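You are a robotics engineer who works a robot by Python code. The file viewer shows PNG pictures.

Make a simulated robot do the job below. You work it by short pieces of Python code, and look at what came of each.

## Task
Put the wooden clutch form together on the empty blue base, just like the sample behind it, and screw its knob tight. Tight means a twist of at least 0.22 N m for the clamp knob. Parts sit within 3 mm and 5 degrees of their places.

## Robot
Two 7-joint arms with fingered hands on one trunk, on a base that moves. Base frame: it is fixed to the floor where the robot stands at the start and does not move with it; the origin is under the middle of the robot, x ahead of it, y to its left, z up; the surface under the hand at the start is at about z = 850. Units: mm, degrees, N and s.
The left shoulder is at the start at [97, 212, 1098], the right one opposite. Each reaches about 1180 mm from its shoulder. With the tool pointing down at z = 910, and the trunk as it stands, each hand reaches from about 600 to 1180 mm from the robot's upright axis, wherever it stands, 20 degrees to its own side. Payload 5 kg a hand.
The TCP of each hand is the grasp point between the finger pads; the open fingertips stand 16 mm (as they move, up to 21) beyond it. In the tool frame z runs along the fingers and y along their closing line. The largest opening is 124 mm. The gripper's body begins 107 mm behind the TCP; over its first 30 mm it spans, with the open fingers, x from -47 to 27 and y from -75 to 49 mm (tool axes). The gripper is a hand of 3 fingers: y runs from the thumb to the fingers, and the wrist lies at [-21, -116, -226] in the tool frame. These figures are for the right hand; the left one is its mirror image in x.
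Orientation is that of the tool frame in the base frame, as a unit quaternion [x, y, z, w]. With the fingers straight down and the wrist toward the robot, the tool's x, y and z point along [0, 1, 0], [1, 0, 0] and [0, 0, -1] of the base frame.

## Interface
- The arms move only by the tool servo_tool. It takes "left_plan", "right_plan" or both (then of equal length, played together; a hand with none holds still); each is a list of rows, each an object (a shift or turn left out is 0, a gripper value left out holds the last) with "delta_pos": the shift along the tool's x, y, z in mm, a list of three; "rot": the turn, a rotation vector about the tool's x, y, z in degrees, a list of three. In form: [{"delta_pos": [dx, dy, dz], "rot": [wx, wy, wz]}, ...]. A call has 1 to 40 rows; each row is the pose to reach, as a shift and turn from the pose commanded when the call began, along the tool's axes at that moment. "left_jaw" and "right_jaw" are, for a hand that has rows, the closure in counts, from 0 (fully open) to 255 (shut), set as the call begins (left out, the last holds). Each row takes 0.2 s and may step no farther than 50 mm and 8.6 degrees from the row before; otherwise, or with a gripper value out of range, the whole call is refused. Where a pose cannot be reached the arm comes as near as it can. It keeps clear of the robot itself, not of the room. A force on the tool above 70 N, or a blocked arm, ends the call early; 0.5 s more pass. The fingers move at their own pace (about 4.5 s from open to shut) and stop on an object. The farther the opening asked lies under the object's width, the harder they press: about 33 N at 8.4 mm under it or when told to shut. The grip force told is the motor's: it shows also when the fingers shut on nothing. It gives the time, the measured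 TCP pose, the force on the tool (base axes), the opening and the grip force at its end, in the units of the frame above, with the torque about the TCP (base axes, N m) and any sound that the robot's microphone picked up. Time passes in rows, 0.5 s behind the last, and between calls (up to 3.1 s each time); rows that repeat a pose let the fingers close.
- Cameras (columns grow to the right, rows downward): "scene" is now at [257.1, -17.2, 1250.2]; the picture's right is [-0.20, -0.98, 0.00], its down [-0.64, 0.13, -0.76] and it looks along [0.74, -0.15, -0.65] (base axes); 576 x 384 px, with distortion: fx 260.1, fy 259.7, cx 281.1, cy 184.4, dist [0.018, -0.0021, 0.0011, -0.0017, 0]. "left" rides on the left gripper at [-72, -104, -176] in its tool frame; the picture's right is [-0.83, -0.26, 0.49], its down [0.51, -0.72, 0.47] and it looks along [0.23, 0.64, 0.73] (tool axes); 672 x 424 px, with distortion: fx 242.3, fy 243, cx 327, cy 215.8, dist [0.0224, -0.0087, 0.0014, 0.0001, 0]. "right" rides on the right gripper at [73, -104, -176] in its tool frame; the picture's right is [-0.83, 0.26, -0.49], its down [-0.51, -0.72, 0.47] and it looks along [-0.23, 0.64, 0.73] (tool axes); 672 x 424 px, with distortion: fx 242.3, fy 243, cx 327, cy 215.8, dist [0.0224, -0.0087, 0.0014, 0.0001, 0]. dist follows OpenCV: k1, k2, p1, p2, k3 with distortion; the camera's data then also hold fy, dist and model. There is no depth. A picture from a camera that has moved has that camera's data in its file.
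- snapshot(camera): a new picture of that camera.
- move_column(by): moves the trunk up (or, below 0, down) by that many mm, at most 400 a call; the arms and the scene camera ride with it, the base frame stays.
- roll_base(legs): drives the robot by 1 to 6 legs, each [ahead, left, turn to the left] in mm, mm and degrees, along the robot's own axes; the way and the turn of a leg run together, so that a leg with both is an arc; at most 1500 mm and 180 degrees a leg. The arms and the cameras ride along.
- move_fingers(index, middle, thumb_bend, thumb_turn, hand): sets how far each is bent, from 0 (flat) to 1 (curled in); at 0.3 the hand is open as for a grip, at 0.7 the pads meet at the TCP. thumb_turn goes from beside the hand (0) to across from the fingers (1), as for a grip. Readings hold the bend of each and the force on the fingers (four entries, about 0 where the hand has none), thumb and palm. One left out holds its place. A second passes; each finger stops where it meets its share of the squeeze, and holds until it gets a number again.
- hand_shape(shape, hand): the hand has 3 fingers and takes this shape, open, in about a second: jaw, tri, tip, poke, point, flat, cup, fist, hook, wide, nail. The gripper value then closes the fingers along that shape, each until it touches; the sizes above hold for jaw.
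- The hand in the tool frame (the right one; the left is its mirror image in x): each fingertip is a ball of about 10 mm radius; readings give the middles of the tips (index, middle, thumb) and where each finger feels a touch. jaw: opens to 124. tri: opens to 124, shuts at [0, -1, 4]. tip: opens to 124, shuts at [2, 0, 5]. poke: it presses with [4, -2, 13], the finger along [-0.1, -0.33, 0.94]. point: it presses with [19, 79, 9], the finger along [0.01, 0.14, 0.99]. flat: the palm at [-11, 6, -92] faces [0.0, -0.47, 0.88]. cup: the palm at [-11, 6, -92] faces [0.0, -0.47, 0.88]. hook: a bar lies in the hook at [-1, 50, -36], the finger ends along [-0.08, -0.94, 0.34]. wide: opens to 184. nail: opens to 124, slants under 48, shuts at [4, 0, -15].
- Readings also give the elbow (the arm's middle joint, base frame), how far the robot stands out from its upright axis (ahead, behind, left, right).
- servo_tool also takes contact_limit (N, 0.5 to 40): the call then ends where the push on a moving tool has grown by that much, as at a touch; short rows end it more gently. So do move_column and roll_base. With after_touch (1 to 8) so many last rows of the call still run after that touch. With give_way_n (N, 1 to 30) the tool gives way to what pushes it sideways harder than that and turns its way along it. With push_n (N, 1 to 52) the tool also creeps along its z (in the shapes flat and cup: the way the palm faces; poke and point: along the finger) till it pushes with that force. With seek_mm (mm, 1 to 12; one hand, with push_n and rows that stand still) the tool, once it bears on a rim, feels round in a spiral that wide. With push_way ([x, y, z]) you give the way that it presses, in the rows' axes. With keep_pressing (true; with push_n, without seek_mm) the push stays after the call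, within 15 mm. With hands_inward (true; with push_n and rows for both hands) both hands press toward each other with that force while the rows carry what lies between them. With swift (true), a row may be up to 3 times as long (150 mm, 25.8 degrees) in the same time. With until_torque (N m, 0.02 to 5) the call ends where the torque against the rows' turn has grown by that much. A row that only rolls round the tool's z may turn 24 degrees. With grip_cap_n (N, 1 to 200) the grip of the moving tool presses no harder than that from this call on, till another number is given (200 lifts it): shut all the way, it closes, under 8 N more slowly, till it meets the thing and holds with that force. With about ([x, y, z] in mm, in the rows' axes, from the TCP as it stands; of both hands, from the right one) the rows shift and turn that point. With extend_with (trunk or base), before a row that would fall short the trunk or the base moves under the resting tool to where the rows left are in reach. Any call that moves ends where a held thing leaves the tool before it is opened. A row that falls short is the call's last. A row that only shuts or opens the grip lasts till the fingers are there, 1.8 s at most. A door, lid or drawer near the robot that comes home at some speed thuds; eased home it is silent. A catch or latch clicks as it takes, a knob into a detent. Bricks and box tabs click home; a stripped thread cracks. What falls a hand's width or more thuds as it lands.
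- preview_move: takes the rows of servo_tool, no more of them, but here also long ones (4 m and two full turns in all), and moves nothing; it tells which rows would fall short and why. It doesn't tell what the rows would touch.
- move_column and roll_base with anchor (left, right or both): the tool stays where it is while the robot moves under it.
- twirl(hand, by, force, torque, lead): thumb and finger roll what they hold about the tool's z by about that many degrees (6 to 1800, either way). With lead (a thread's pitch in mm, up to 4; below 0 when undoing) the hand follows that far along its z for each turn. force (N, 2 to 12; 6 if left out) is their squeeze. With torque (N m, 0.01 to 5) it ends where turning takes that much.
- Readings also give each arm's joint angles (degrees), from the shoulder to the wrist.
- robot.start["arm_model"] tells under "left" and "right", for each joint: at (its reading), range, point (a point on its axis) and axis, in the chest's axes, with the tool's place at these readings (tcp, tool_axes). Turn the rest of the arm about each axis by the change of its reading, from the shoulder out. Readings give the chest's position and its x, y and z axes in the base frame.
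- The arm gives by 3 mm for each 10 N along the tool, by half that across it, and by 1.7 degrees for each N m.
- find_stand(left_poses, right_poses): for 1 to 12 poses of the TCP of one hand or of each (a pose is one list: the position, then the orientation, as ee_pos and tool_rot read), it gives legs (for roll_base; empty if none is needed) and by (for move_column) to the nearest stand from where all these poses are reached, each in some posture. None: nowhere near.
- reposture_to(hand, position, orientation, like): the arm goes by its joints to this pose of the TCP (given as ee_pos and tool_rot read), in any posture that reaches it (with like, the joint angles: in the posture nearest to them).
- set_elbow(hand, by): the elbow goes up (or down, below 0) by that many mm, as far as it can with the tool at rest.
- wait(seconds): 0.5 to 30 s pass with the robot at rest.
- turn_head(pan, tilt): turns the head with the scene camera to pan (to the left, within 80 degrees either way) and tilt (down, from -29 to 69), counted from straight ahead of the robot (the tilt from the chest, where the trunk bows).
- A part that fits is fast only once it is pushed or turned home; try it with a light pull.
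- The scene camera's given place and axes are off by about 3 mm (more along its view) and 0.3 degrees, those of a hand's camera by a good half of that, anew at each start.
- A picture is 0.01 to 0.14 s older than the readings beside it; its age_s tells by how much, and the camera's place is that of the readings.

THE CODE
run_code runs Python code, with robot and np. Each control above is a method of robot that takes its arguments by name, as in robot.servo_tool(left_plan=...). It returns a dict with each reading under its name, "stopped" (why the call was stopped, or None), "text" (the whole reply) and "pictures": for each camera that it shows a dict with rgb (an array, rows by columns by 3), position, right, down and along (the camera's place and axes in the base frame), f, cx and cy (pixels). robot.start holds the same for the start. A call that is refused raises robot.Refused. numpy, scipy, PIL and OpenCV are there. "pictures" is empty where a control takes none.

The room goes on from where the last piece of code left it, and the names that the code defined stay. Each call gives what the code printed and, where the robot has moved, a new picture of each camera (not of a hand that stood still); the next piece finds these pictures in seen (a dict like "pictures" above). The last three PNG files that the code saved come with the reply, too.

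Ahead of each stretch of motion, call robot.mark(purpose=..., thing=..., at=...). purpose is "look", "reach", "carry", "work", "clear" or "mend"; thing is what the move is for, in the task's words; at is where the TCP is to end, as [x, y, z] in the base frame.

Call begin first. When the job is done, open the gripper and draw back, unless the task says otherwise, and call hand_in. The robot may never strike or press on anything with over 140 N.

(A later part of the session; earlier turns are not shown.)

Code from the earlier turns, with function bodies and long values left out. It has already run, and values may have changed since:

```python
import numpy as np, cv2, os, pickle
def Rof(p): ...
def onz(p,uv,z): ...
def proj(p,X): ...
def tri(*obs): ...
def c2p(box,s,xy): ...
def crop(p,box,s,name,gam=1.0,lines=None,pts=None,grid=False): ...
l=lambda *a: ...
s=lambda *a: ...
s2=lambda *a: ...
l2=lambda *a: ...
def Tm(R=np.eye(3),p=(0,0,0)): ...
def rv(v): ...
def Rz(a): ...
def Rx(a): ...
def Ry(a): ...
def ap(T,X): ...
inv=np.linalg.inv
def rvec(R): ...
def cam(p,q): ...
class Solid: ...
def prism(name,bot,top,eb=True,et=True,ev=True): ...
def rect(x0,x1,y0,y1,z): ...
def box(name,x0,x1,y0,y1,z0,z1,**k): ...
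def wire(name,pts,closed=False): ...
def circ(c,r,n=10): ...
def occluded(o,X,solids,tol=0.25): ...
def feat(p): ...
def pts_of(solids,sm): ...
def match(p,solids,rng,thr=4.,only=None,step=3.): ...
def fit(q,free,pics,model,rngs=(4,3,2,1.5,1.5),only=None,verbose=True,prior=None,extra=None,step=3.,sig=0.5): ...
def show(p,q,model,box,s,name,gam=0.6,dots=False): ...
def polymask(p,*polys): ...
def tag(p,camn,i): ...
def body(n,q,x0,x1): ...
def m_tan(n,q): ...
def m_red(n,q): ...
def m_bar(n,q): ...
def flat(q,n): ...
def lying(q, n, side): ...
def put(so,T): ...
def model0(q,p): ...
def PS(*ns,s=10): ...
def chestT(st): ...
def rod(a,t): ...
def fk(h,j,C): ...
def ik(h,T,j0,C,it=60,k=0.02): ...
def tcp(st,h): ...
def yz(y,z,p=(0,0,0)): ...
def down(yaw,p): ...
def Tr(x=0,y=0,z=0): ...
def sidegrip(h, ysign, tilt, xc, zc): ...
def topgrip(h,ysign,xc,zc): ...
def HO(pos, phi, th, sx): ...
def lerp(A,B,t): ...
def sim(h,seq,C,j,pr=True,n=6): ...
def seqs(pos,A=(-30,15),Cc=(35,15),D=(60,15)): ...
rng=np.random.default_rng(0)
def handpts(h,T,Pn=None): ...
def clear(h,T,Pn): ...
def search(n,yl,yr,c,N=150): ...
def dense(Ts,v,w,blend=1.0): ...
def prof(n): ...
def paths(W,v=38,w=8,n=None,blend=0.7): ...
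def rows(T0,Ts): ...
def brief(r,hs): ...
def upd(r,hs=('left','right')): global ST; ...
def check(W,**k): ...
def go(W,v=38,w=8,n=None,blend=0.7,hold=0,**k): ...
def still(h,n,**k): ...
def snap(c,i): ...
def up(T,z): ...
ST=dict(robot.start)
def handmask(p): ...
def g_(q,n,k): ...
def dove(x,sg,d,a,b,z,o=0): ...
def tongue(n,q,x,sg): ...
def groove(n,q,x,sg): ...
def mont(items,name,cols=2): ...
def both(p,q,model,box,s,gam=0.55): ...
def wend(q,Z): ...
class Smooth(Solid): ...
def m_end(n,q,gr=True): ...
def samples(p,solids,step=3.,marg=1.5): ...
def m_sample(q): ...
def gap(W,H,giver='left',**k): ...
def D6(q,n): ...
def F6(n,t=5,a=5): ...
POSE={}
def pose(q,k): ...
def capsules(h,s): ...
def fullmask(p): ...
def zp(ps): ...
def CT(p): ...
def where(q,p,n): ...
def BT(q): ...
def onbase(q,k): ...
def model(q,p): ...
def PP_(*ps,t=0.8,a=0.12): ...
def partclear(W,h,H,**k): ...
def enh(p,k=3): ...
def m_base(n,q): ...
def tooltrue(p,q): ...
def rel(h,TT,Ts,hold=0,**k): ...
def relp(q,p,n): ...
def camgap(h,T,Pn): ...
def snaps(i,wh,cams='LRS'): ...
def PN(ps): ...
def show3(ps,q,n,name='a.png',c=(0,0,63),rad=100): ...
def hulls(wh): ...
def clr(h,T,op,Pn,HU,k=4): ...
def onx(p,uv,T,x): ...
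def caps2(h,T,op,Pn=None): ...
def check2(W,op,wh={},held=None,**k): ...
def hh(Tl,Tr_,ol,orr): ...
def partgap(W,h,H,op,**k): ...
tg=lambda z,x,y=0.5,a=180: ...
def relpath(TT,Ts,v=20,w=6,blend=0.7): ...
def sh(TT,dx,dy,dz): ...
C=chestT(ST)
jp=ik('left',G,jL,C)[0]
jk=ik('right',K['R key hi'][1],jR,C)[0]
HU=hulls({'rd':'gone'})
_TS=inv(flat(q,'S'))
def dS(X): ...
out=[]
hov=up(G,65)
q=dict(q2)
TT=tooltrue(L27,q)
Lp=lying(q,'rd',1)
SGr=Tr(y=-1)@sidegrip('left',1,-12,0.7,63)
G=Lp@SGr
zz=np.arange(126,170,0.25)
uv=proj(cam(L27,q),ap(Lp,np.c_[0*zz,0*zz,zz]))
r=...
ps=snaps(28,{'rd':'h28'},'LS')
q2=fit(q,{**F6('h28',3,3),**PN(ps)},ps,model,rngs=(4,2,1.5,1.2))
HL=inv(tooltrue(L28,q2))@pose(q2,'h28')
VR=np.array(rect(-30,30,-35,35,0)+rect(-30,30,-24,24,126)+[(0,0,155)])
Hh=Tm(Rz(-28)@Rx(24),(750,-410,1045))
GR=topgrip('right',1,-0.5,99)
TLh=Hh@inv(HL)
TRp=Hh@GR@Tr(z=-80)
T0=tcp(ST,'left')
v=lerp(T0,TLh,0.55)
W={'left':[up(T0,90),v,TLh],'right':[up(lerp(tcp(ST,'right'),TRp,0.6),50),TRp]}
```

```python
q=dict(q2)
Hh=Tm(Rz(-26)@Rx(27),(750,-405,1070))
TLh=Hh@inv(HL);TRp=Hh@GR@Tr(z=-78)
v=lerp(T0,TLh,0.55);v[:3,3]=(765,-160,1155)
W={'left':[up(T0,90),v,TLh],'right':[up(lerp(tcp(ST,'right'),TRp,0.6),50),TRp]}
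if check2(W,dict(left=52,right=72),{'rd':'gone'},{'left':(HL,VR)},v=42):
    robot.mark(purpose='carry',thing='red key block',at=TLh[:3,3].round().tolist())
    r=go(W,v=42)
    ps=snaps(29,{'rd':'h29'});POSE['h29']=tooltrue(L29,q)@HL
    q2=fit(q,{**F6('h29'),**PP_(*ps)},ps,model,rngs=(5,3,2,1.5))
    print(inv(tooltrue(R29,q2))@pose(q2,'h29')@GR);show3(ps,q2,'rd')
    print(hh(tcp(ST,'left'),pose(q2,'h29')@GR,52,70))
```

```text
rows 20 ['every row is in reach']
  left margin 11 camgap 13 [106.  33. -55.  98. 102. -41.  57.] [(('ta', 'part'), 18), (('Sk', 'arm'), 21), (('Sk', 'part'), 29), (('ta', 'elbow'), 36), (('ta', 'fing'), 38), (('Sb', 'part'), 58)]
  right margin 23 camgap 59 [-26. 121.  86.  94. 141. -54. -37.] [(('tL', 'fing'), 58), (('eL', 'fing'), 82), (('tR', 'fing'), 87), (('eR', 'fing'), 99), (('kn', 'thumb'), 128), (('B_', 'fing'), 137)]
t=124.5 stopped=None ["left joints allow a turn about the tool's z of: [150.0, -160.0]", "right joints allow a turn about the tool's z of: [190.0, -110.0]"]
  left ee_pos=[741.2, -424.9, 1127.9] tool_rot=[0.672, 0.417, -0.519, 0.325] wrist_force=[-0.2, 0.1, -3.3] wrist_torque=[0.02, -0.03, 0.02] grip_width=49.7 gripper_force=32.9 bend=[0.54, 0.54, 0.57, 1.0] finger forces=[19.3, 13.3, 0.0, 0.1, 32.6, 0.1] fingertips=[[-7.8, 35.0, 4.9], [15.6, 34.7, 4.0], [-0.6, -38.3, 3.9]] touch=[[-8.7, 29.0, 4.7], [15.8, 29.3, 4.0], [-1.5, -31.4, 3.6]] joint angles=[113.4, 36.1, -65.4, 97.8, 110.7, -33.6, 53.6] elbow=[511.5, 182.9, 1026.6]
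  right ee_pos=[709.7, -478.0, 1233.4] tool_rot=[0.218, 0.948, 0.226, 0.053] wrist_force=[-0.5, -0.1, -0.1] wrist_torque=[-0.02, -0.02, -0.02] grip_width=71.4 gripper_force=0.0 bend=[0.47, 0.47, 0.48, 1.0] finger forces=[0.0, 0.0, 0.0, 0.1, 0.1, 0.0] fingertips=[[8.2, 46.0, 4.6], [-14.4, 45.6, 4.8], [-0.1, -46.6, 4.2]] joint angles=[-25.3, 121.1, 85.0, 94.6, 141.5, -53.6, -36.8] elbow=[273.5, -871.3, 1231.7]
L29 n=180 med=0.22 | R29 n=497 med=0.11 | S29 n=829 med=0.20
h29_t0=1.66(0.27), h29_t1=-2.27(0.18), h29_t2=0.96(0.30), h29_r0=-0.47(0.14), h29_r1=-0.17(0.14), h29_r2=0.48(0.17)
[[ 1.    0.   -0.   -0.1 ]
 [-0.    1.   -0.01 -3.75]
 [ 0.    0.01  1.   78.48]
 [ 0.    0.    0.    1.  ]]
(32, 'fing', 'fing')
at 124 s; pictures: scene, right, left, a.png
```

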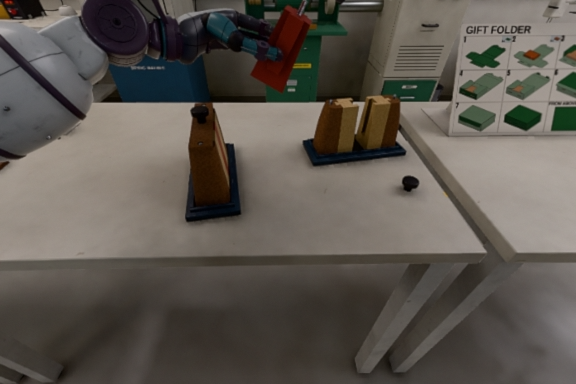

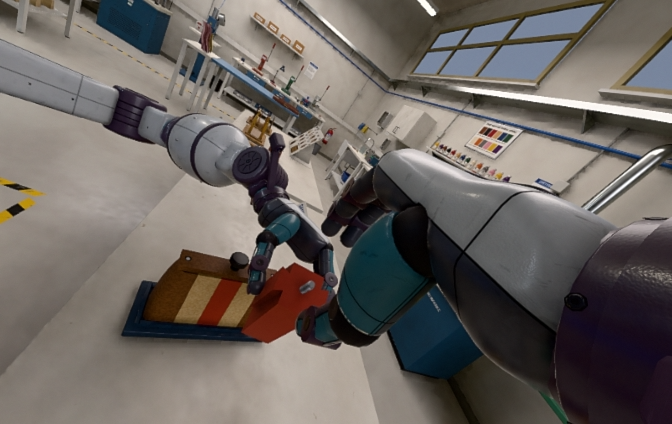

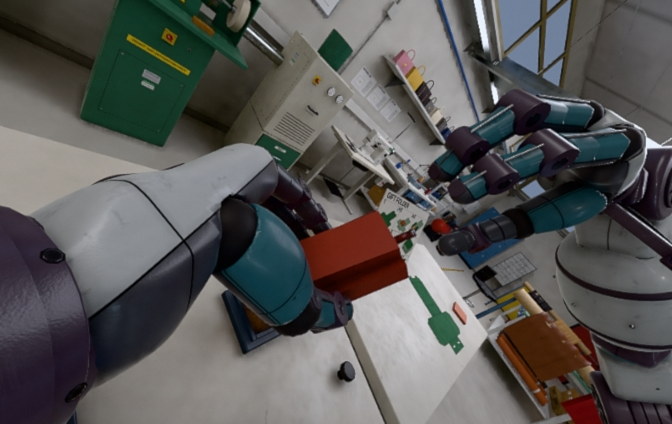

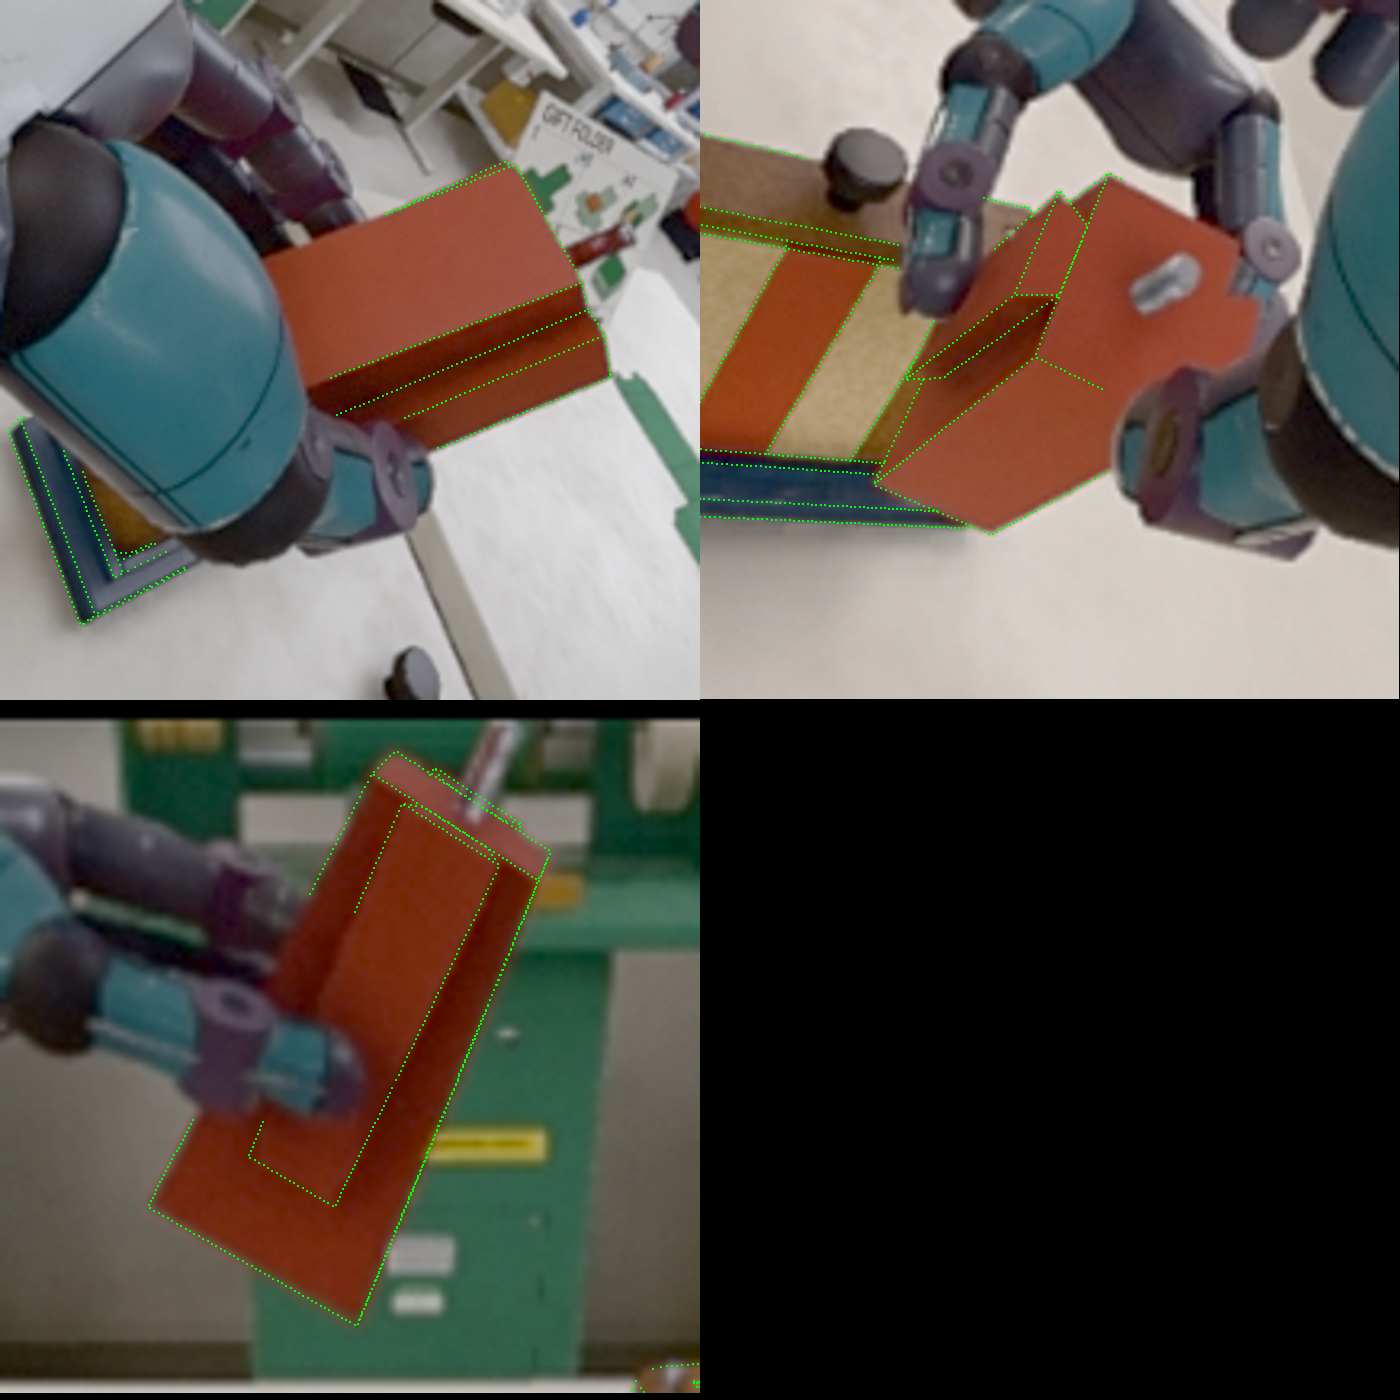

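```python
q=dict(q2)
TRg=pose(q,'h29')@GR@Tr(y=0.3);TT=tooltrue(R29,q)
robot.mark(purpose='reach',thing='red key block (hand-over)',at=TRg[:3,3].round().tolist())
r=rel('right',TT,[lerp(TT,TRg,t) for t in prof(6)[0]])
if r['stopped'] is None and np.linalg.norm(r['right_wrist_force'])<3:
    r=still('right',1,right_jaw=255);brief(r,['left'])
    ff=r['right_finger forces']
    if min(ff[0],ff[1],ff[4])>5:
        Tb=up(tcp(ST,'left')@Tr(z=-72),8)
        robot.mark(purpose='clear',thing='red key block (hand-over)',at=Tb[:3,3].round().tolist())
        r=still('left',1,left_jaw=80)
        if r['left_grip_width']>75 and max(r['left_finger forces'])<1: r=go({'left':[Tb]},v=30);brief(r,['right'])
ps=snaps(30,{'rd':('R30','h30')})
POSE['h30']=inv(tooltrue(R30,q))@pose(q,'h29')
q2=fit(q,{**F6('h30'),**PP_(*ps)},ps,model,rngs=(4,2,1.5,1.2))
print(pose(q2,'h30'));show3(ps,q2,'rd')
HR=pose(q2,'h30');tg=lambda z,x=0,y=-0.7,a=0:BT(q)@Tm(Rz(a),(x,y,z))@inv(HR)
T0=tcp(ST,'right');TLv=down(-12,(800,-320,1110))
W={'right':[up(lerp(T0,tg(150),0.7),12),tg(150),tg(138)],'left':[up(lerp(tcp(ST,'left'),TLv,0.5),10),TLv]}
check2(W,dict(left=70,right=44),{'rd':'gone'},{'right':(HR,VR)});partgap(W,'right',HR,80)
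```

```text
t=126.0 stopped=None ["right joints allow a turn about the tool's z of: [190.0, -130.0]"]
  right ee_pos=[724.0, -449.3, 1161.0] tool_rot=[0.219, 0.948, 0.226, 0.053] wrist_force=[-1.2, 0.3, -0.6] wrist_torque=[0.0, 0.01, 0.0] grip_width=71.4 gripper_force=0.1 bend=[0.47, 0.47, 0.48, 1.0] finger forces=[0.1, 0.1, 0.0, 0.1, 0.1, 0.0] fingertips=[[8.2, 46.0, 4.6], [-14.4, 45.6, 4.8], [-0.1, -46.6, 4.2]] joint angles=[-29.7, 121.4, 82.5, 98.7, 139.9, -46.2, -38.8] elbow=[288.6, -871.6, 1214.8]
t=127.9 stopped=None ["right joints allow a turn about the tool's z of: [190.0, -130.0]"]
  right ee_pos=[723.8, -449.0, 1161.3] tool_rot=[0.218, 0.948, 0.226, 0.052] wrist_force=[-0.2, 2.7, -0.1] mean force=[0.34, 0.73, 0.45] wrist_torque=[0.01, 0.01, 0.04] grip_width=44.2 gripper_force=32.6 bend=[0.55, 0.55, 0.57, 1.0] finger forces=[21.5, 10.2, 0.0, 0.1, 29.8, 0.0] fingertips=[[8.3, 31.5, 5.3], [-16.6, 33.4, 5.0], [-0.2, -34.1, 2.4]] touch=[[7.8, 25.4, 6.6], [-16.3, 25.5, 4.7], [0.0, -25.5, 3.5]] joint angles=[-29.7, 121.4, 82.5, 98.7, 139.9, -46.2, -38.8] elbow=[287.4, -868.3, 1211.7]
t=127.9 stopped=None ["right joints allow a turn about the tool's z of: [190.0, -130.0]"]
  left ee_pos=[740.7, -424.7, 1126.8] tool_rot=[0.671, 0.418, -0.519, 0.325] wrist_force=[-0.8, -1.8, -3.3] mean force=[-0.43, -0.8, -2.53] wrist_torque=[0.04, -0.06, 0.01] grip_width=49.0 gripper_force=33.0 bend=[0.54, 0.54, 0.57, 1.0] finger forces=[19.5, 13.9, 0.1, 0.0, 32.8, 0.1] fingertips=[[-7.8, 35.0, 4.9], [15.6, 34.7, 4.0], [-0.6, -38.3, 3.9]] touch=[[-7.6, 28.9, 4.9], [15.9, 29.3, 3.9], [-0.2, -30.2, 3.0]] joint angles=[113.5, 36.1, -65.5, 97.9, 110.5, -33.5, 53.8] elbow=[511.5, 182.9, 1026.6]
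t=129.5 stopped=None ["left joints allow a turn about the tool's z of: [150.0, -160.0]"]
  left ee_pos=[741.4, -425.5, 1127.9] tool_rot=[0.671, 0.417, -0.52, 0.325] wrist_force=[-0.5, 0.4, -0.1] mean force=[0.1, -0.61, -1.22] wrist_torque=[-0.01, 0.03, 0.0] grip_width=85.8 gripper_force=0.1 bend=[0.42, 0.42, 0.43, 0.99] finger forces=[0.0, 0.0, 0.1, 0.0, 0.1, 0.0] fingertips=[[-7.6, 51.6, 5.6], [16.2, 52.1, 4.4], [-0.1, -53.1, 4.2]] joint angles=[113.4, 36.1, -65.4, 97.8, 110.7, -33.5, 53.7] elbow=[511.5, 182.9, 1026.6]
t=130.9 stopped=None ["left joints allow a turn about the tool's z of: [140.0, -140.0]"]
  left ee_pos=[769.6, -361.8, 1154.1] tool_rot=[0.671, 0.417, -0.52, 0.325] wrist_force=[-0.1, 1.3, -0.4] wrist_torque=[0.0, 0.01, 0.0] grip_width=85.8 gripper_force=0.1 bend=[0.42, 0.43, 0.43, 0.99] finger forces=[0.1, 0.0, 0.0, 0.1, 0.0, 0.0] fingertips=[[-7.6, 51.6, 5.6], [16.2, 52.1, 4.4], [-0.1, -53.1, 4.2]] joint angles=[112.9, 39.1, -60.4, 94.0, 117.6, -40.5, 46.7] elbow=[498.5, 202.7, 1030.8]
t=130.9 stopped=None ["left joints allow a turn about the tool's z of: [140.0, -140.0]"]
  right ee_pos=[723.8, -449.3, 1160.6] tool_rot=[0.219, 0.948, 0.225, 0.053] wrist_force=[0.0, -0.4, 0.1] wrist_torque=[-0.07, 0.04, -0.02] grip_width=42.5 gripper_force=33.3 bend=[0.56, 0.55, 0.57, 1.0] finger forces=[20.3, 10.0, 0.1, 0.2, 31.8, 0.0] fingertips=[[9.2, 32.2, 4.9], [-16.6, 33.4, 5.0], [-0.2, -34.1, 2.4]] touch=[[8.6, 25.6, 5.8], [-15.9, 26.4, 4.3], [0.0, -26.2, 4.5]] joint angles=[-29.6, 121.4, 82.5, 98.7, 139.9, -46.3, -38.7] elbow=[287.4, -868.3, 1211.7]
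L30 n=144 med=0.23 | R30 n=645 med=0.12 | S30 n=813 med=0.19
h30_t0=-0.78(0.14), h30_t1=-2.51(0.19), h30_t2=-1.16(0.40), h30_r0=1.42(0.11), h30_r1=0.06(0.11), h30_r2=0.04(0.17)
[[ -1.     0.     0.    -3.87]
 [  0.     1.    -0.02   0.19]
 [ -0.    -0.02  -1.   104.76]
 [  0.     0.     0.     1.  ]]
rows 12 ['every row is in reach']
  right margin 21 camgap 63 [ -9. 126.  56.  96.  93. -64.  40.] [(('tR', 'part'), 12), (('tL', 'part'), 12), (('eR', 'part'), 23), (('eL', 'part'), 30), (('Sk', 'part'), 54), (('Sb', 'part'), 92)]
  left margin 29 camgap 62 [140.  28. -80.  93.  72. -86.  57.] [(('Sk', 'arm'), 47), (('Sk', 'fing'), 63), (('ta', 'elbow'), 91), (('Sb', 'fing'), 95), (('Sr', 'fing'), 105), (('St', 'fing'), 105)]
[(45, 58), (65, 71), (84, 88), (99, 105), (117, 124), (138, 147), (162, 171), (187, 197), (214, 190), (241, 166), (263, 149), (269, 141)]
at 131 s; pictures: scene, right, left, a.png
```

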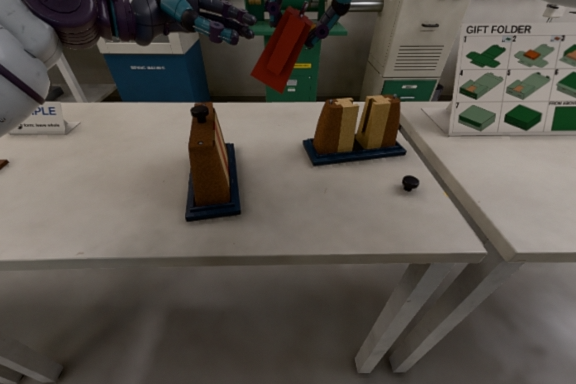

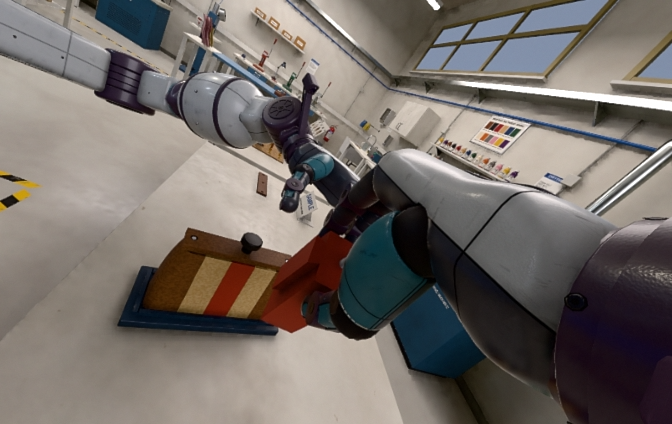

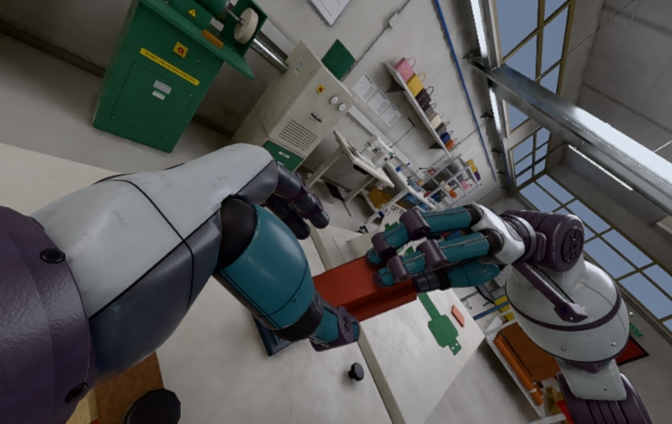

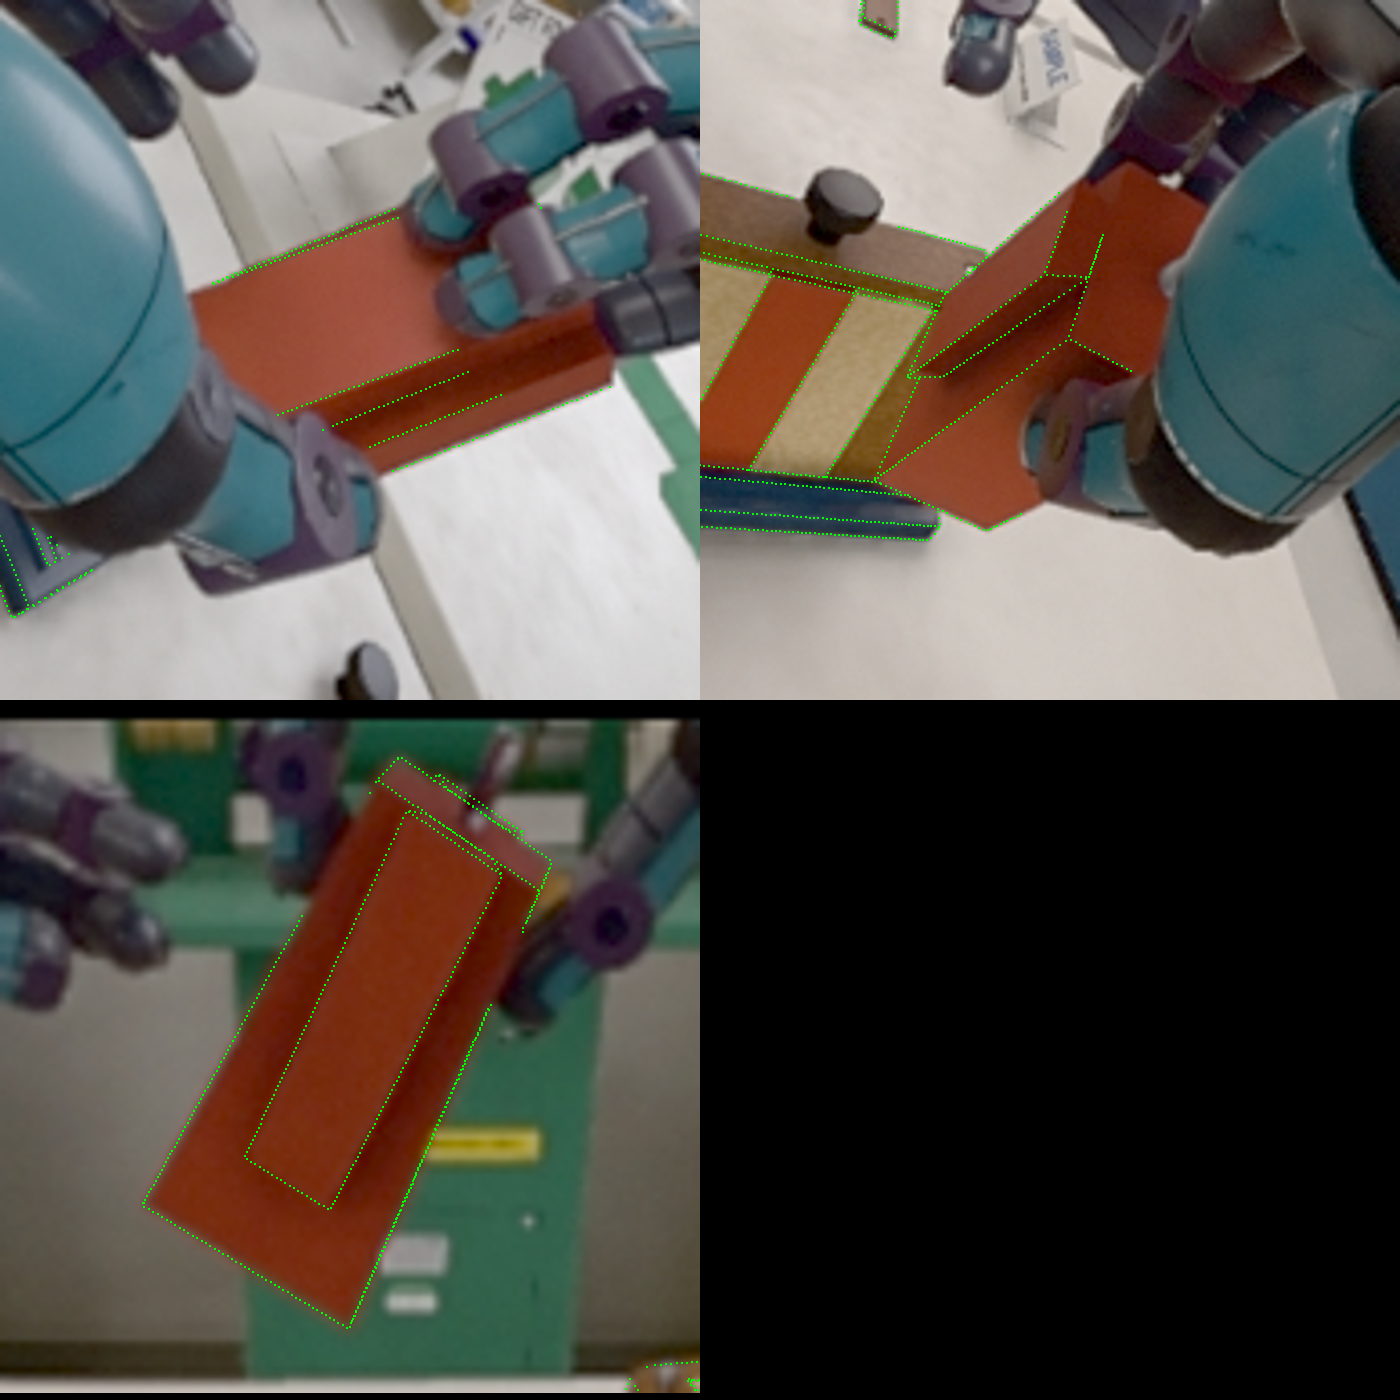

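```python
q=dict(q2)
W={'right':[up(lerp(T0,tg(155),0.7),15),tg(155),tg(135)],'left':[up(lerp(tcp(ST,'left'),TLv,0.5),10),TLv]}
if check2(W,dict(left=70,right=44),{'rd':'gone'},{'right':(HR,VR)},n=14):
    robot.mark(purpose='carry',thing='red key into the gap',at=tg(0)[:3,3].round().tolist())
    r=go(W,n=14,hold=1,left_jaw=125)
    POSE['h31']=HR.copy();ps=snaps(31,{'rd':('R31','h31')});PS2=[R27,S27]+ps
    q2=fit(q,{**PP_(*PS2),**F6('h31',1,1),**PS('@tL','@eL','@tR','@eR',s=1)},PS2,model,rngs=(3,2,1.5,1.2),prior=zp(PS2))
    relp(q2,R31,'rd');show3(ps,q2,'rd',c=(0,0,0),rad=130)
```

```text
rows 14 ['every row is in reach']
  right margin 21 camgap 63 [ -9. 126.  56.  96.  93. -64.  40.] [(('tR', 'part'), 12), (('tL', 'part'), 12), (('eR', 'part'), 25), (('eL', 'part'), 30), (('Sk', 'part'), 53), (('Sb', 'part'), 90)]
  left margin 29 camgap 62 [139.  28. -80.  93.  72. -86.  57.] [(('Sk', 'arm'), 45), (('Sk', 'fing'), 63), (('ta', 'elbow'), 89), (('Sb', 'fing'), 95), (('Sr', 'fing'), 105), (('St', 'fing'), 105)]
t=134.3 stopped=None ["left joints allow a turn about the tool's z of: [140.0, -120.0]", "right joints allow a turn about the tool's z of: [100.0, -130.0]"]
  right ee_pos=[770.1, -640.2, 1107.2] tool_rot=[0.737, 0.676, -0.005, -0.008] wrist_force=[0.4, 0.3, -0.6] wrist_torque=[-0.01, 0.0, 0.0] grip_width=42.4 gripper_force=32.8 bend=[0.56, 0.55, 0.57, 1.0] finger forces=[20.7, 10.3, 0.0, 0.0, 31.2, 0.0] fingertips=[[9.2, 32.2, 4.9], [-16.6, 33.4, 5.0], [-0.2, -34.1, 2.4]] touch=[[8.6, 26.2, 6.9], [-16.0, 25.4, 4.8], [-1.1, -27.6, 4.0]] joint angles=[-5.2, 127.8, 49.8, 96.1, 95.8, -60.1, 39.9] elbow=[255.4, -837.8, 1325.2]
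  left ee_pos=[798.9, -321.6, 1110.1] tool_rot=[0.777, 0.629, 0.004, -0.003] wrist_force=[0.1, -0.2, -0.2] wrist_torque=[0.02, -0.01, -0.02] grip_width=63.9 gripper_force=0.0 bend=[0.5, 0.49, 0.49, 1.0] finger forces=[0.0, 0.1, 0.0, 0.0, 0.1, 0.0] fingertips=[[-7.9, 41.9, 4.6], [14.7, 42.0, 5.1], [0.0, -42.9, 4.0]] joint angles=[146.1, 28.1, -89.4, 93.2, 77.1, -79.9, 59.0] elbow=[517.9, 123.9, 1256.2]
R27 n=905 med=0.17 | S27 n=729 med=0.18 | L31 n=1129 med=0.19 | R31 n=794 med=0.25 | S31 n=762 med=0.20
h31_t0=0.15(0.14), h31_t1=0.30(0.18), h31_t2=-0.74(0.32), h31_r0=0.19(0.09), h31_r1=0.07(0.11), h31_r2=-0.10(0.15), @tL_x=40.71(0.16), @tL_y=-1.05(0.13), @tL_a=-0.29(0.23), @eL_x=60.55(0.18), @eL_y=-0.92(0.19), @eL_a=0.42(0.31), @tR_x=-40.18(0.11), @tR_y=-0.92(0.09), @tR_a=179.86(0.13), @eR_x=-60.26(0.12), @eR_y=-0.74(0.10), @eR_a=179.91(0.24)
rd on base [ -1.27   2.28 135.79] [0.13 0.19 0.14] top [ -0.86   2.   261.36]
at 134 s; pictures: scene, right, left, a.png
```

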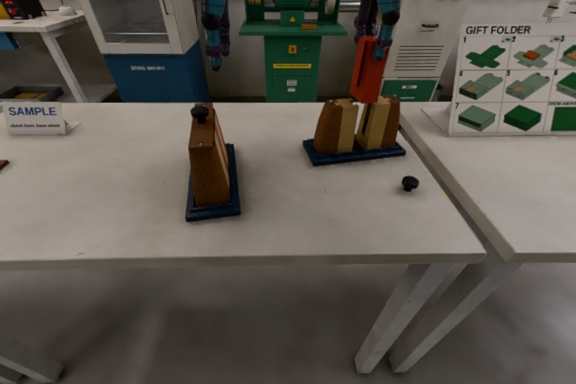

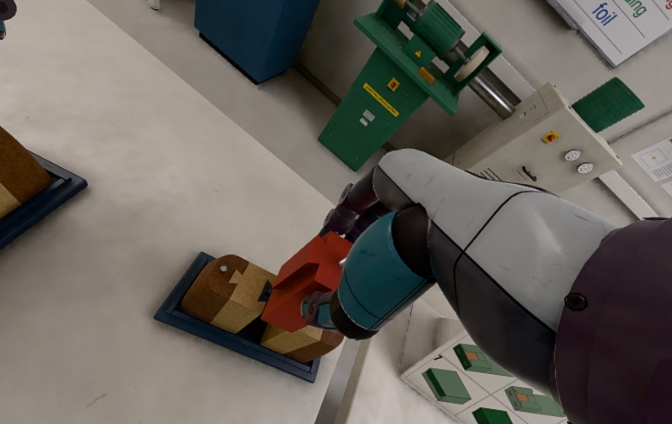

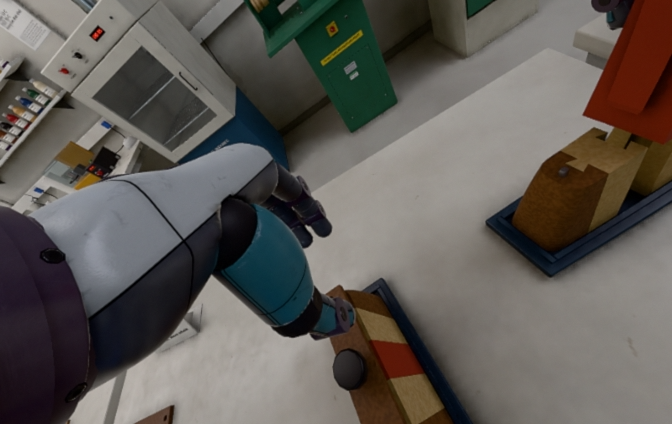

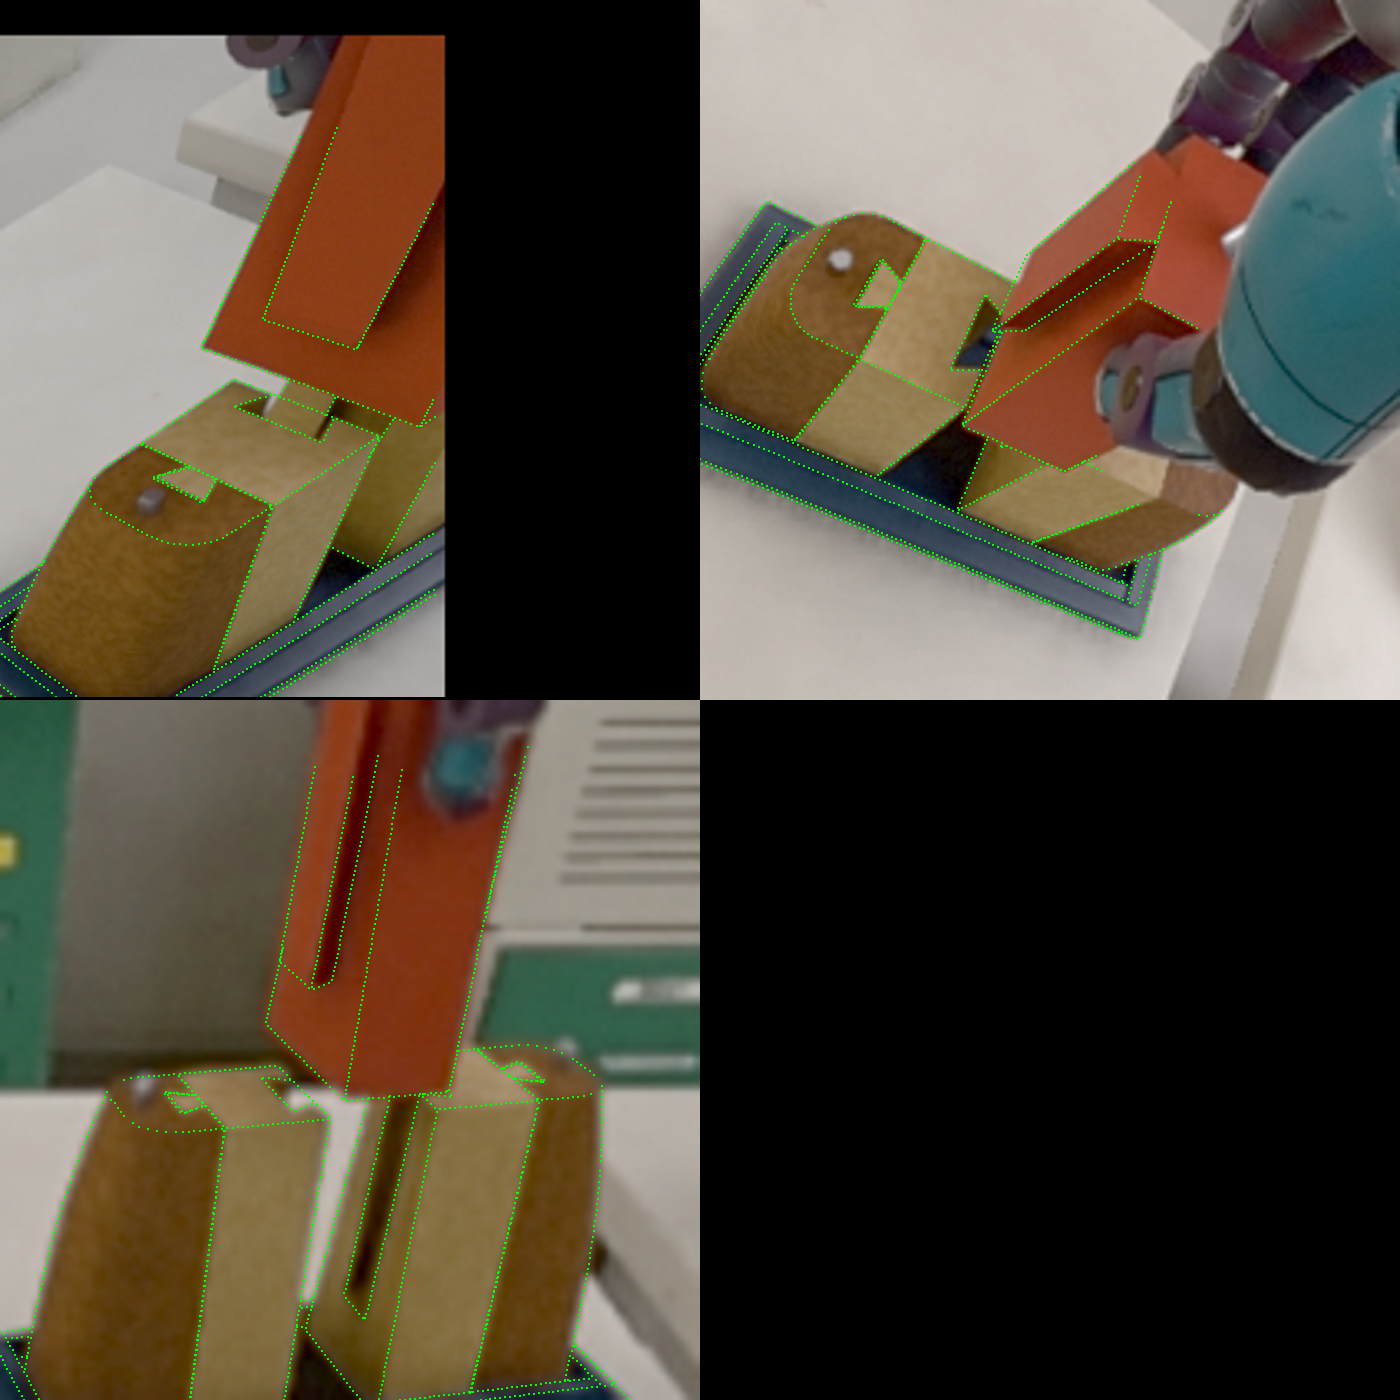

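```python
q=dict(q2);HR=pose(q,'h31');TT=tooltrue(R31,q)
tg=lambda z,x=0.25,y=-0.95,a=-0.2:BT(q)@Tm(Rz(a),(x,y,z))@inv(HR)
r=rel('right',TT,[lerp(TT,tg(129,0.15,-0.4),t) for t in(0.45,0.8,1)],hold=1)
ps=snaps(32,{'rd':('R32','h31')});PS2=[R27,S27,L31,R31,S31]+ps
q2=fit(q,{**PP_(*PS2),**F6('h31',1,1),**PS('@tL','@eL','@tR','@eR',s=1)},PS2,model,rngs=(2,1.5,1.2),prior=zp(PS2))
relp(q2,R32,'rd')
for p in ps:
    qq=fit(q2,{'h31_t0':3,'h31_t1':3},[p],model,rngs=(1.5,1.2),only=['rd'],verbose=0);print(p['id'],end=' ');relp(qq,p,'rd')
show3(ps,q2,'rd',c=(0,0,0),rad=80)
```

```text
t=136.0 stopped=None ["right joints allow a turn about the tool's z of: [100.0, -130.0]"]
  right ee_pos=[767.9, -641.6, 1099.7] tool_rot=[0.739, 0.673, -0.006, -0.008] wrist_force=[0.0, -0.3, 0.7] wrist_torque=[0.01, 0.03, -0.02] grip_width=42.0 gripper_force=33.6 bend=[0.56, 0.55, 0.57, 1.0] finger forces=[20.3, 10.3, 0.1, 0.0, 30.8, 0.1] fingertips=[[9.2, 32.2, 4.9], [-14.8, 32.8, 5.3], [-0.2, -34.1, 2.4]] touch=[[8.8, 26.1, 5.4], [-14.9, 25.3, 5.8], [0.0, -27.3, 3.7]] joint angles=[-5.1, 127.4, 49.3, 97.0, 95.0, -59.8, 41.1] elbow=[253.1, -841.4, 1321.7]
R27 n=903 med=0.18 | S27 n=730 med=0.18 | L31 n=1129 med=0.20 | R31 n=787 med=0.26 | S31 n=764 med=0.20 | L32 n=1130 med=0.22 | R32 n=708 med=0.26 | S32 n=757 med=0.19
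h31_t0=-0.16(0.11), h31_t1=0.28(0.14), h31_t2=-0.64(0.27), h31_r0=0.17(0.07), h31_r1=0.44(0.09), h31_r2=-0.09(0.13), @tL_x=40.81(0.13), @tL_y=-1.11(0.11), @tL_a=-0.38(0.19), @eL_x=60.60(0.16), @eL_y=-0.98(0.16), @eL_a=0.54(0.27), @tR_x=-40.11(0.08), @tR_y=-0.92(0.07), @tR_a=179.83(0.10), @eR_x=-60.19(0.09), @eR_y=-0.72(0.08), @eR_a=180.00(0.19)
rd on base [ -0.58  -0.27 128.01] [ 0.12  0.49 -0.28] top [  0.5   -0.55 253.57]
L32 rd on base [ -1.64  -0.72 128.01] [ 0.12  0.49 -0.28] top [ -0.57  -0.99 253.57]
R32 rd on base [ -0.85  -0.48 128.01] [ 0.12  0.49 -0.28] top [  0.22  -0.76 253.57]
S32 rd on base [ -0.96  -0.73 128.01] [ 0.12  0.49 -0.28] top [  0.12  -1.   253.57]
at 136 s; pictures: scene, right, a.png
```

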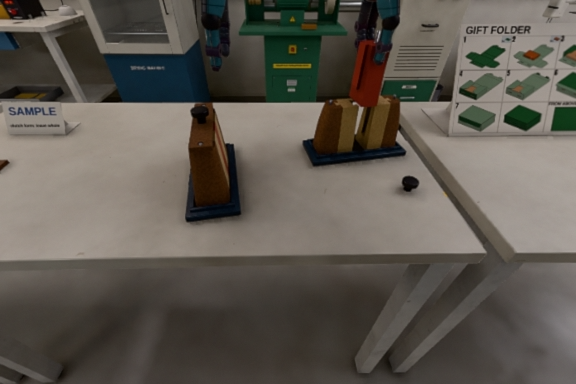

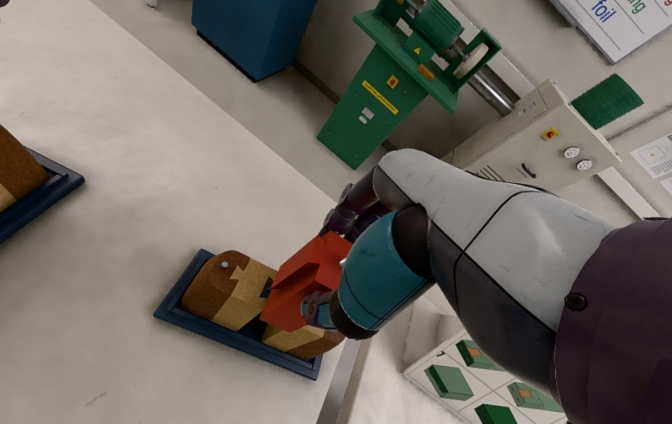

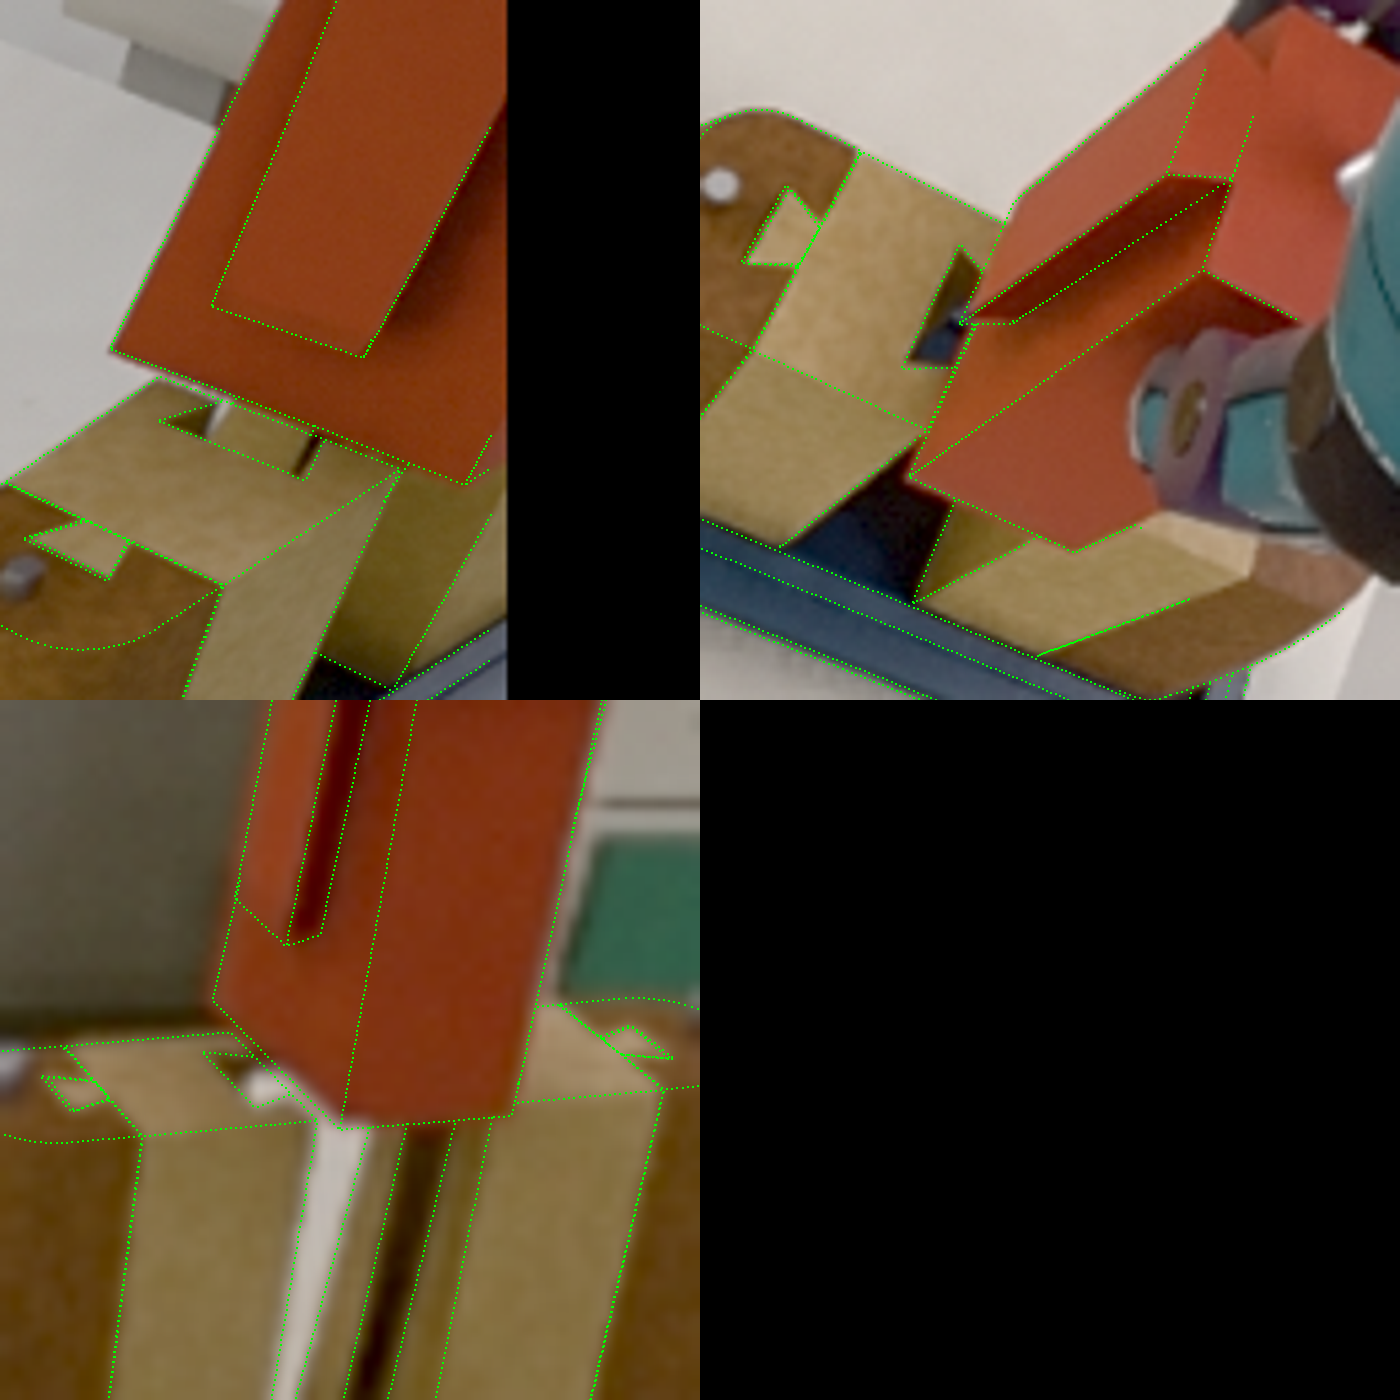

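```python
q=dict(q2);q['h31_t0']-=0.2;q['h31_t1']-=0.2;HR=pose(q,'h31');TT=tooltrue(R32,q)
tg=lambda z,x=0.3,y=-1.0,a=-0.25:BT(q)@Tm(Rz(a)@Ry(0.1),(x,y,z))@inv(HR)
robot.mark(purpose='carry',thing='red key into the gap',at=tg(0)[:3,3].round().tolist())
r=rel('right',TT,[tg(z) for z in(127.7,127.2,126.5,125.7,124.8,123.6,122,119,115,110,105,101,98,96.6)],hold=2,contact_limit=4)
POSE['h33']=HR.copy();ps=snaps(33,{'rd':('R33','h33')})
q2=fit(q,{**PP_(*ps),**F6('h33',.5,.5),**PS('@tL','@eL','@tR','@eR',s=.4)},ps,model,rngs=(2,1.5,1.2))
relp(q2,R33,'rd')
for p in ps:
    qq=fit(q2,{'h33_t0':3,'h33_t1':3},[p],model,rngs=(1.5,1.2),only=['rd'],verbose=0);print(p['id'],end=' ');relp(qq,p,'rd')
show3(ps,q2,'rd',c=(0,0,30),rad=80)
```

```text
t=139.3 stopped=None ["right joints allow a turn about the tool's z of: [100.0, -140.0]"]
  right ee_pos=[767.6, -644.1, 1067.1] tool_rot=[0.739, 0.673, -0.01, -0.007] wrist_force=[0.0, -0.4, 0.3] mean force=[0.05, -0.12, -0.15] wrist_torque=[0.03, 0.03, -0.01] grip_width=42.0 gripper_force=33.3 bend=[0.56, 0.55, 0.57, 1.0] finger forces=[20.4, 10.0, 0.0, 0.1, 30.8, 0.0] fingertips=[[9.2, 32.2, 4.9], [-14.8, 32.8, 5.3], [-0.2, -34.1, 2.4]] touch=[[9.8, 26.6, 5.5], [-14.5, 25.6, 5.7], [-0.2, -27.0, 3.5]] joint angles=[-6.8, 126.7, 48.6, 98.7, 92.2, -58.3, 42.8] elbow=[259.4, -847.3, 1311.8]
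L33 n=1106 med=0.22 | R33 n=658 med=0.21 | S33 n=728 med=0.20
h33_t0=-0.36(0.12), h33_t1=-0.01(0.15), h33_t2=0.34(0.31), h33_r0=-0.11(0.10), h33_r1=0.53(0.11), h33_r2=0.15(0.16), @tL_x=40.85(0.21), @tL_y=-1.11(0.18), @tL_a=-0.46(0.27), @eL_x=60.62(0.30), @eL_y=-0.92(0.27), @eL_a=0.64(0.32), @tR_x=-40.05(0.12), @tR_y=-0.91(0.10), @tR_a=179.80(0.15), @eR_x=-60.18(0.12), @eR_y=-0.67(0.12), @eR_a=180.11(0.24)
rd on base [ 0.68 -0.79 97.06] [-0.11  0.46 -0.2 ] top [  1.68  -0.56 222.62]
L33 rd on base [ 0.81 -0.72 97.06] [-0.11  0.46 -0.2 ] top [  1.81  -0.48 222.62]
R33 rd on base [ 0.57 -0.97 97.06] [-0.11  0.46 -0.2 ] top [  1.57  -0.74 222.62]
S33 rd on base [ 0.68 -0.8  97.06] [-0.11  0.46 -0.2 ] top [  1.68  -0.57 222.62]
at 139 s; pictures: scene, right, a.png
```

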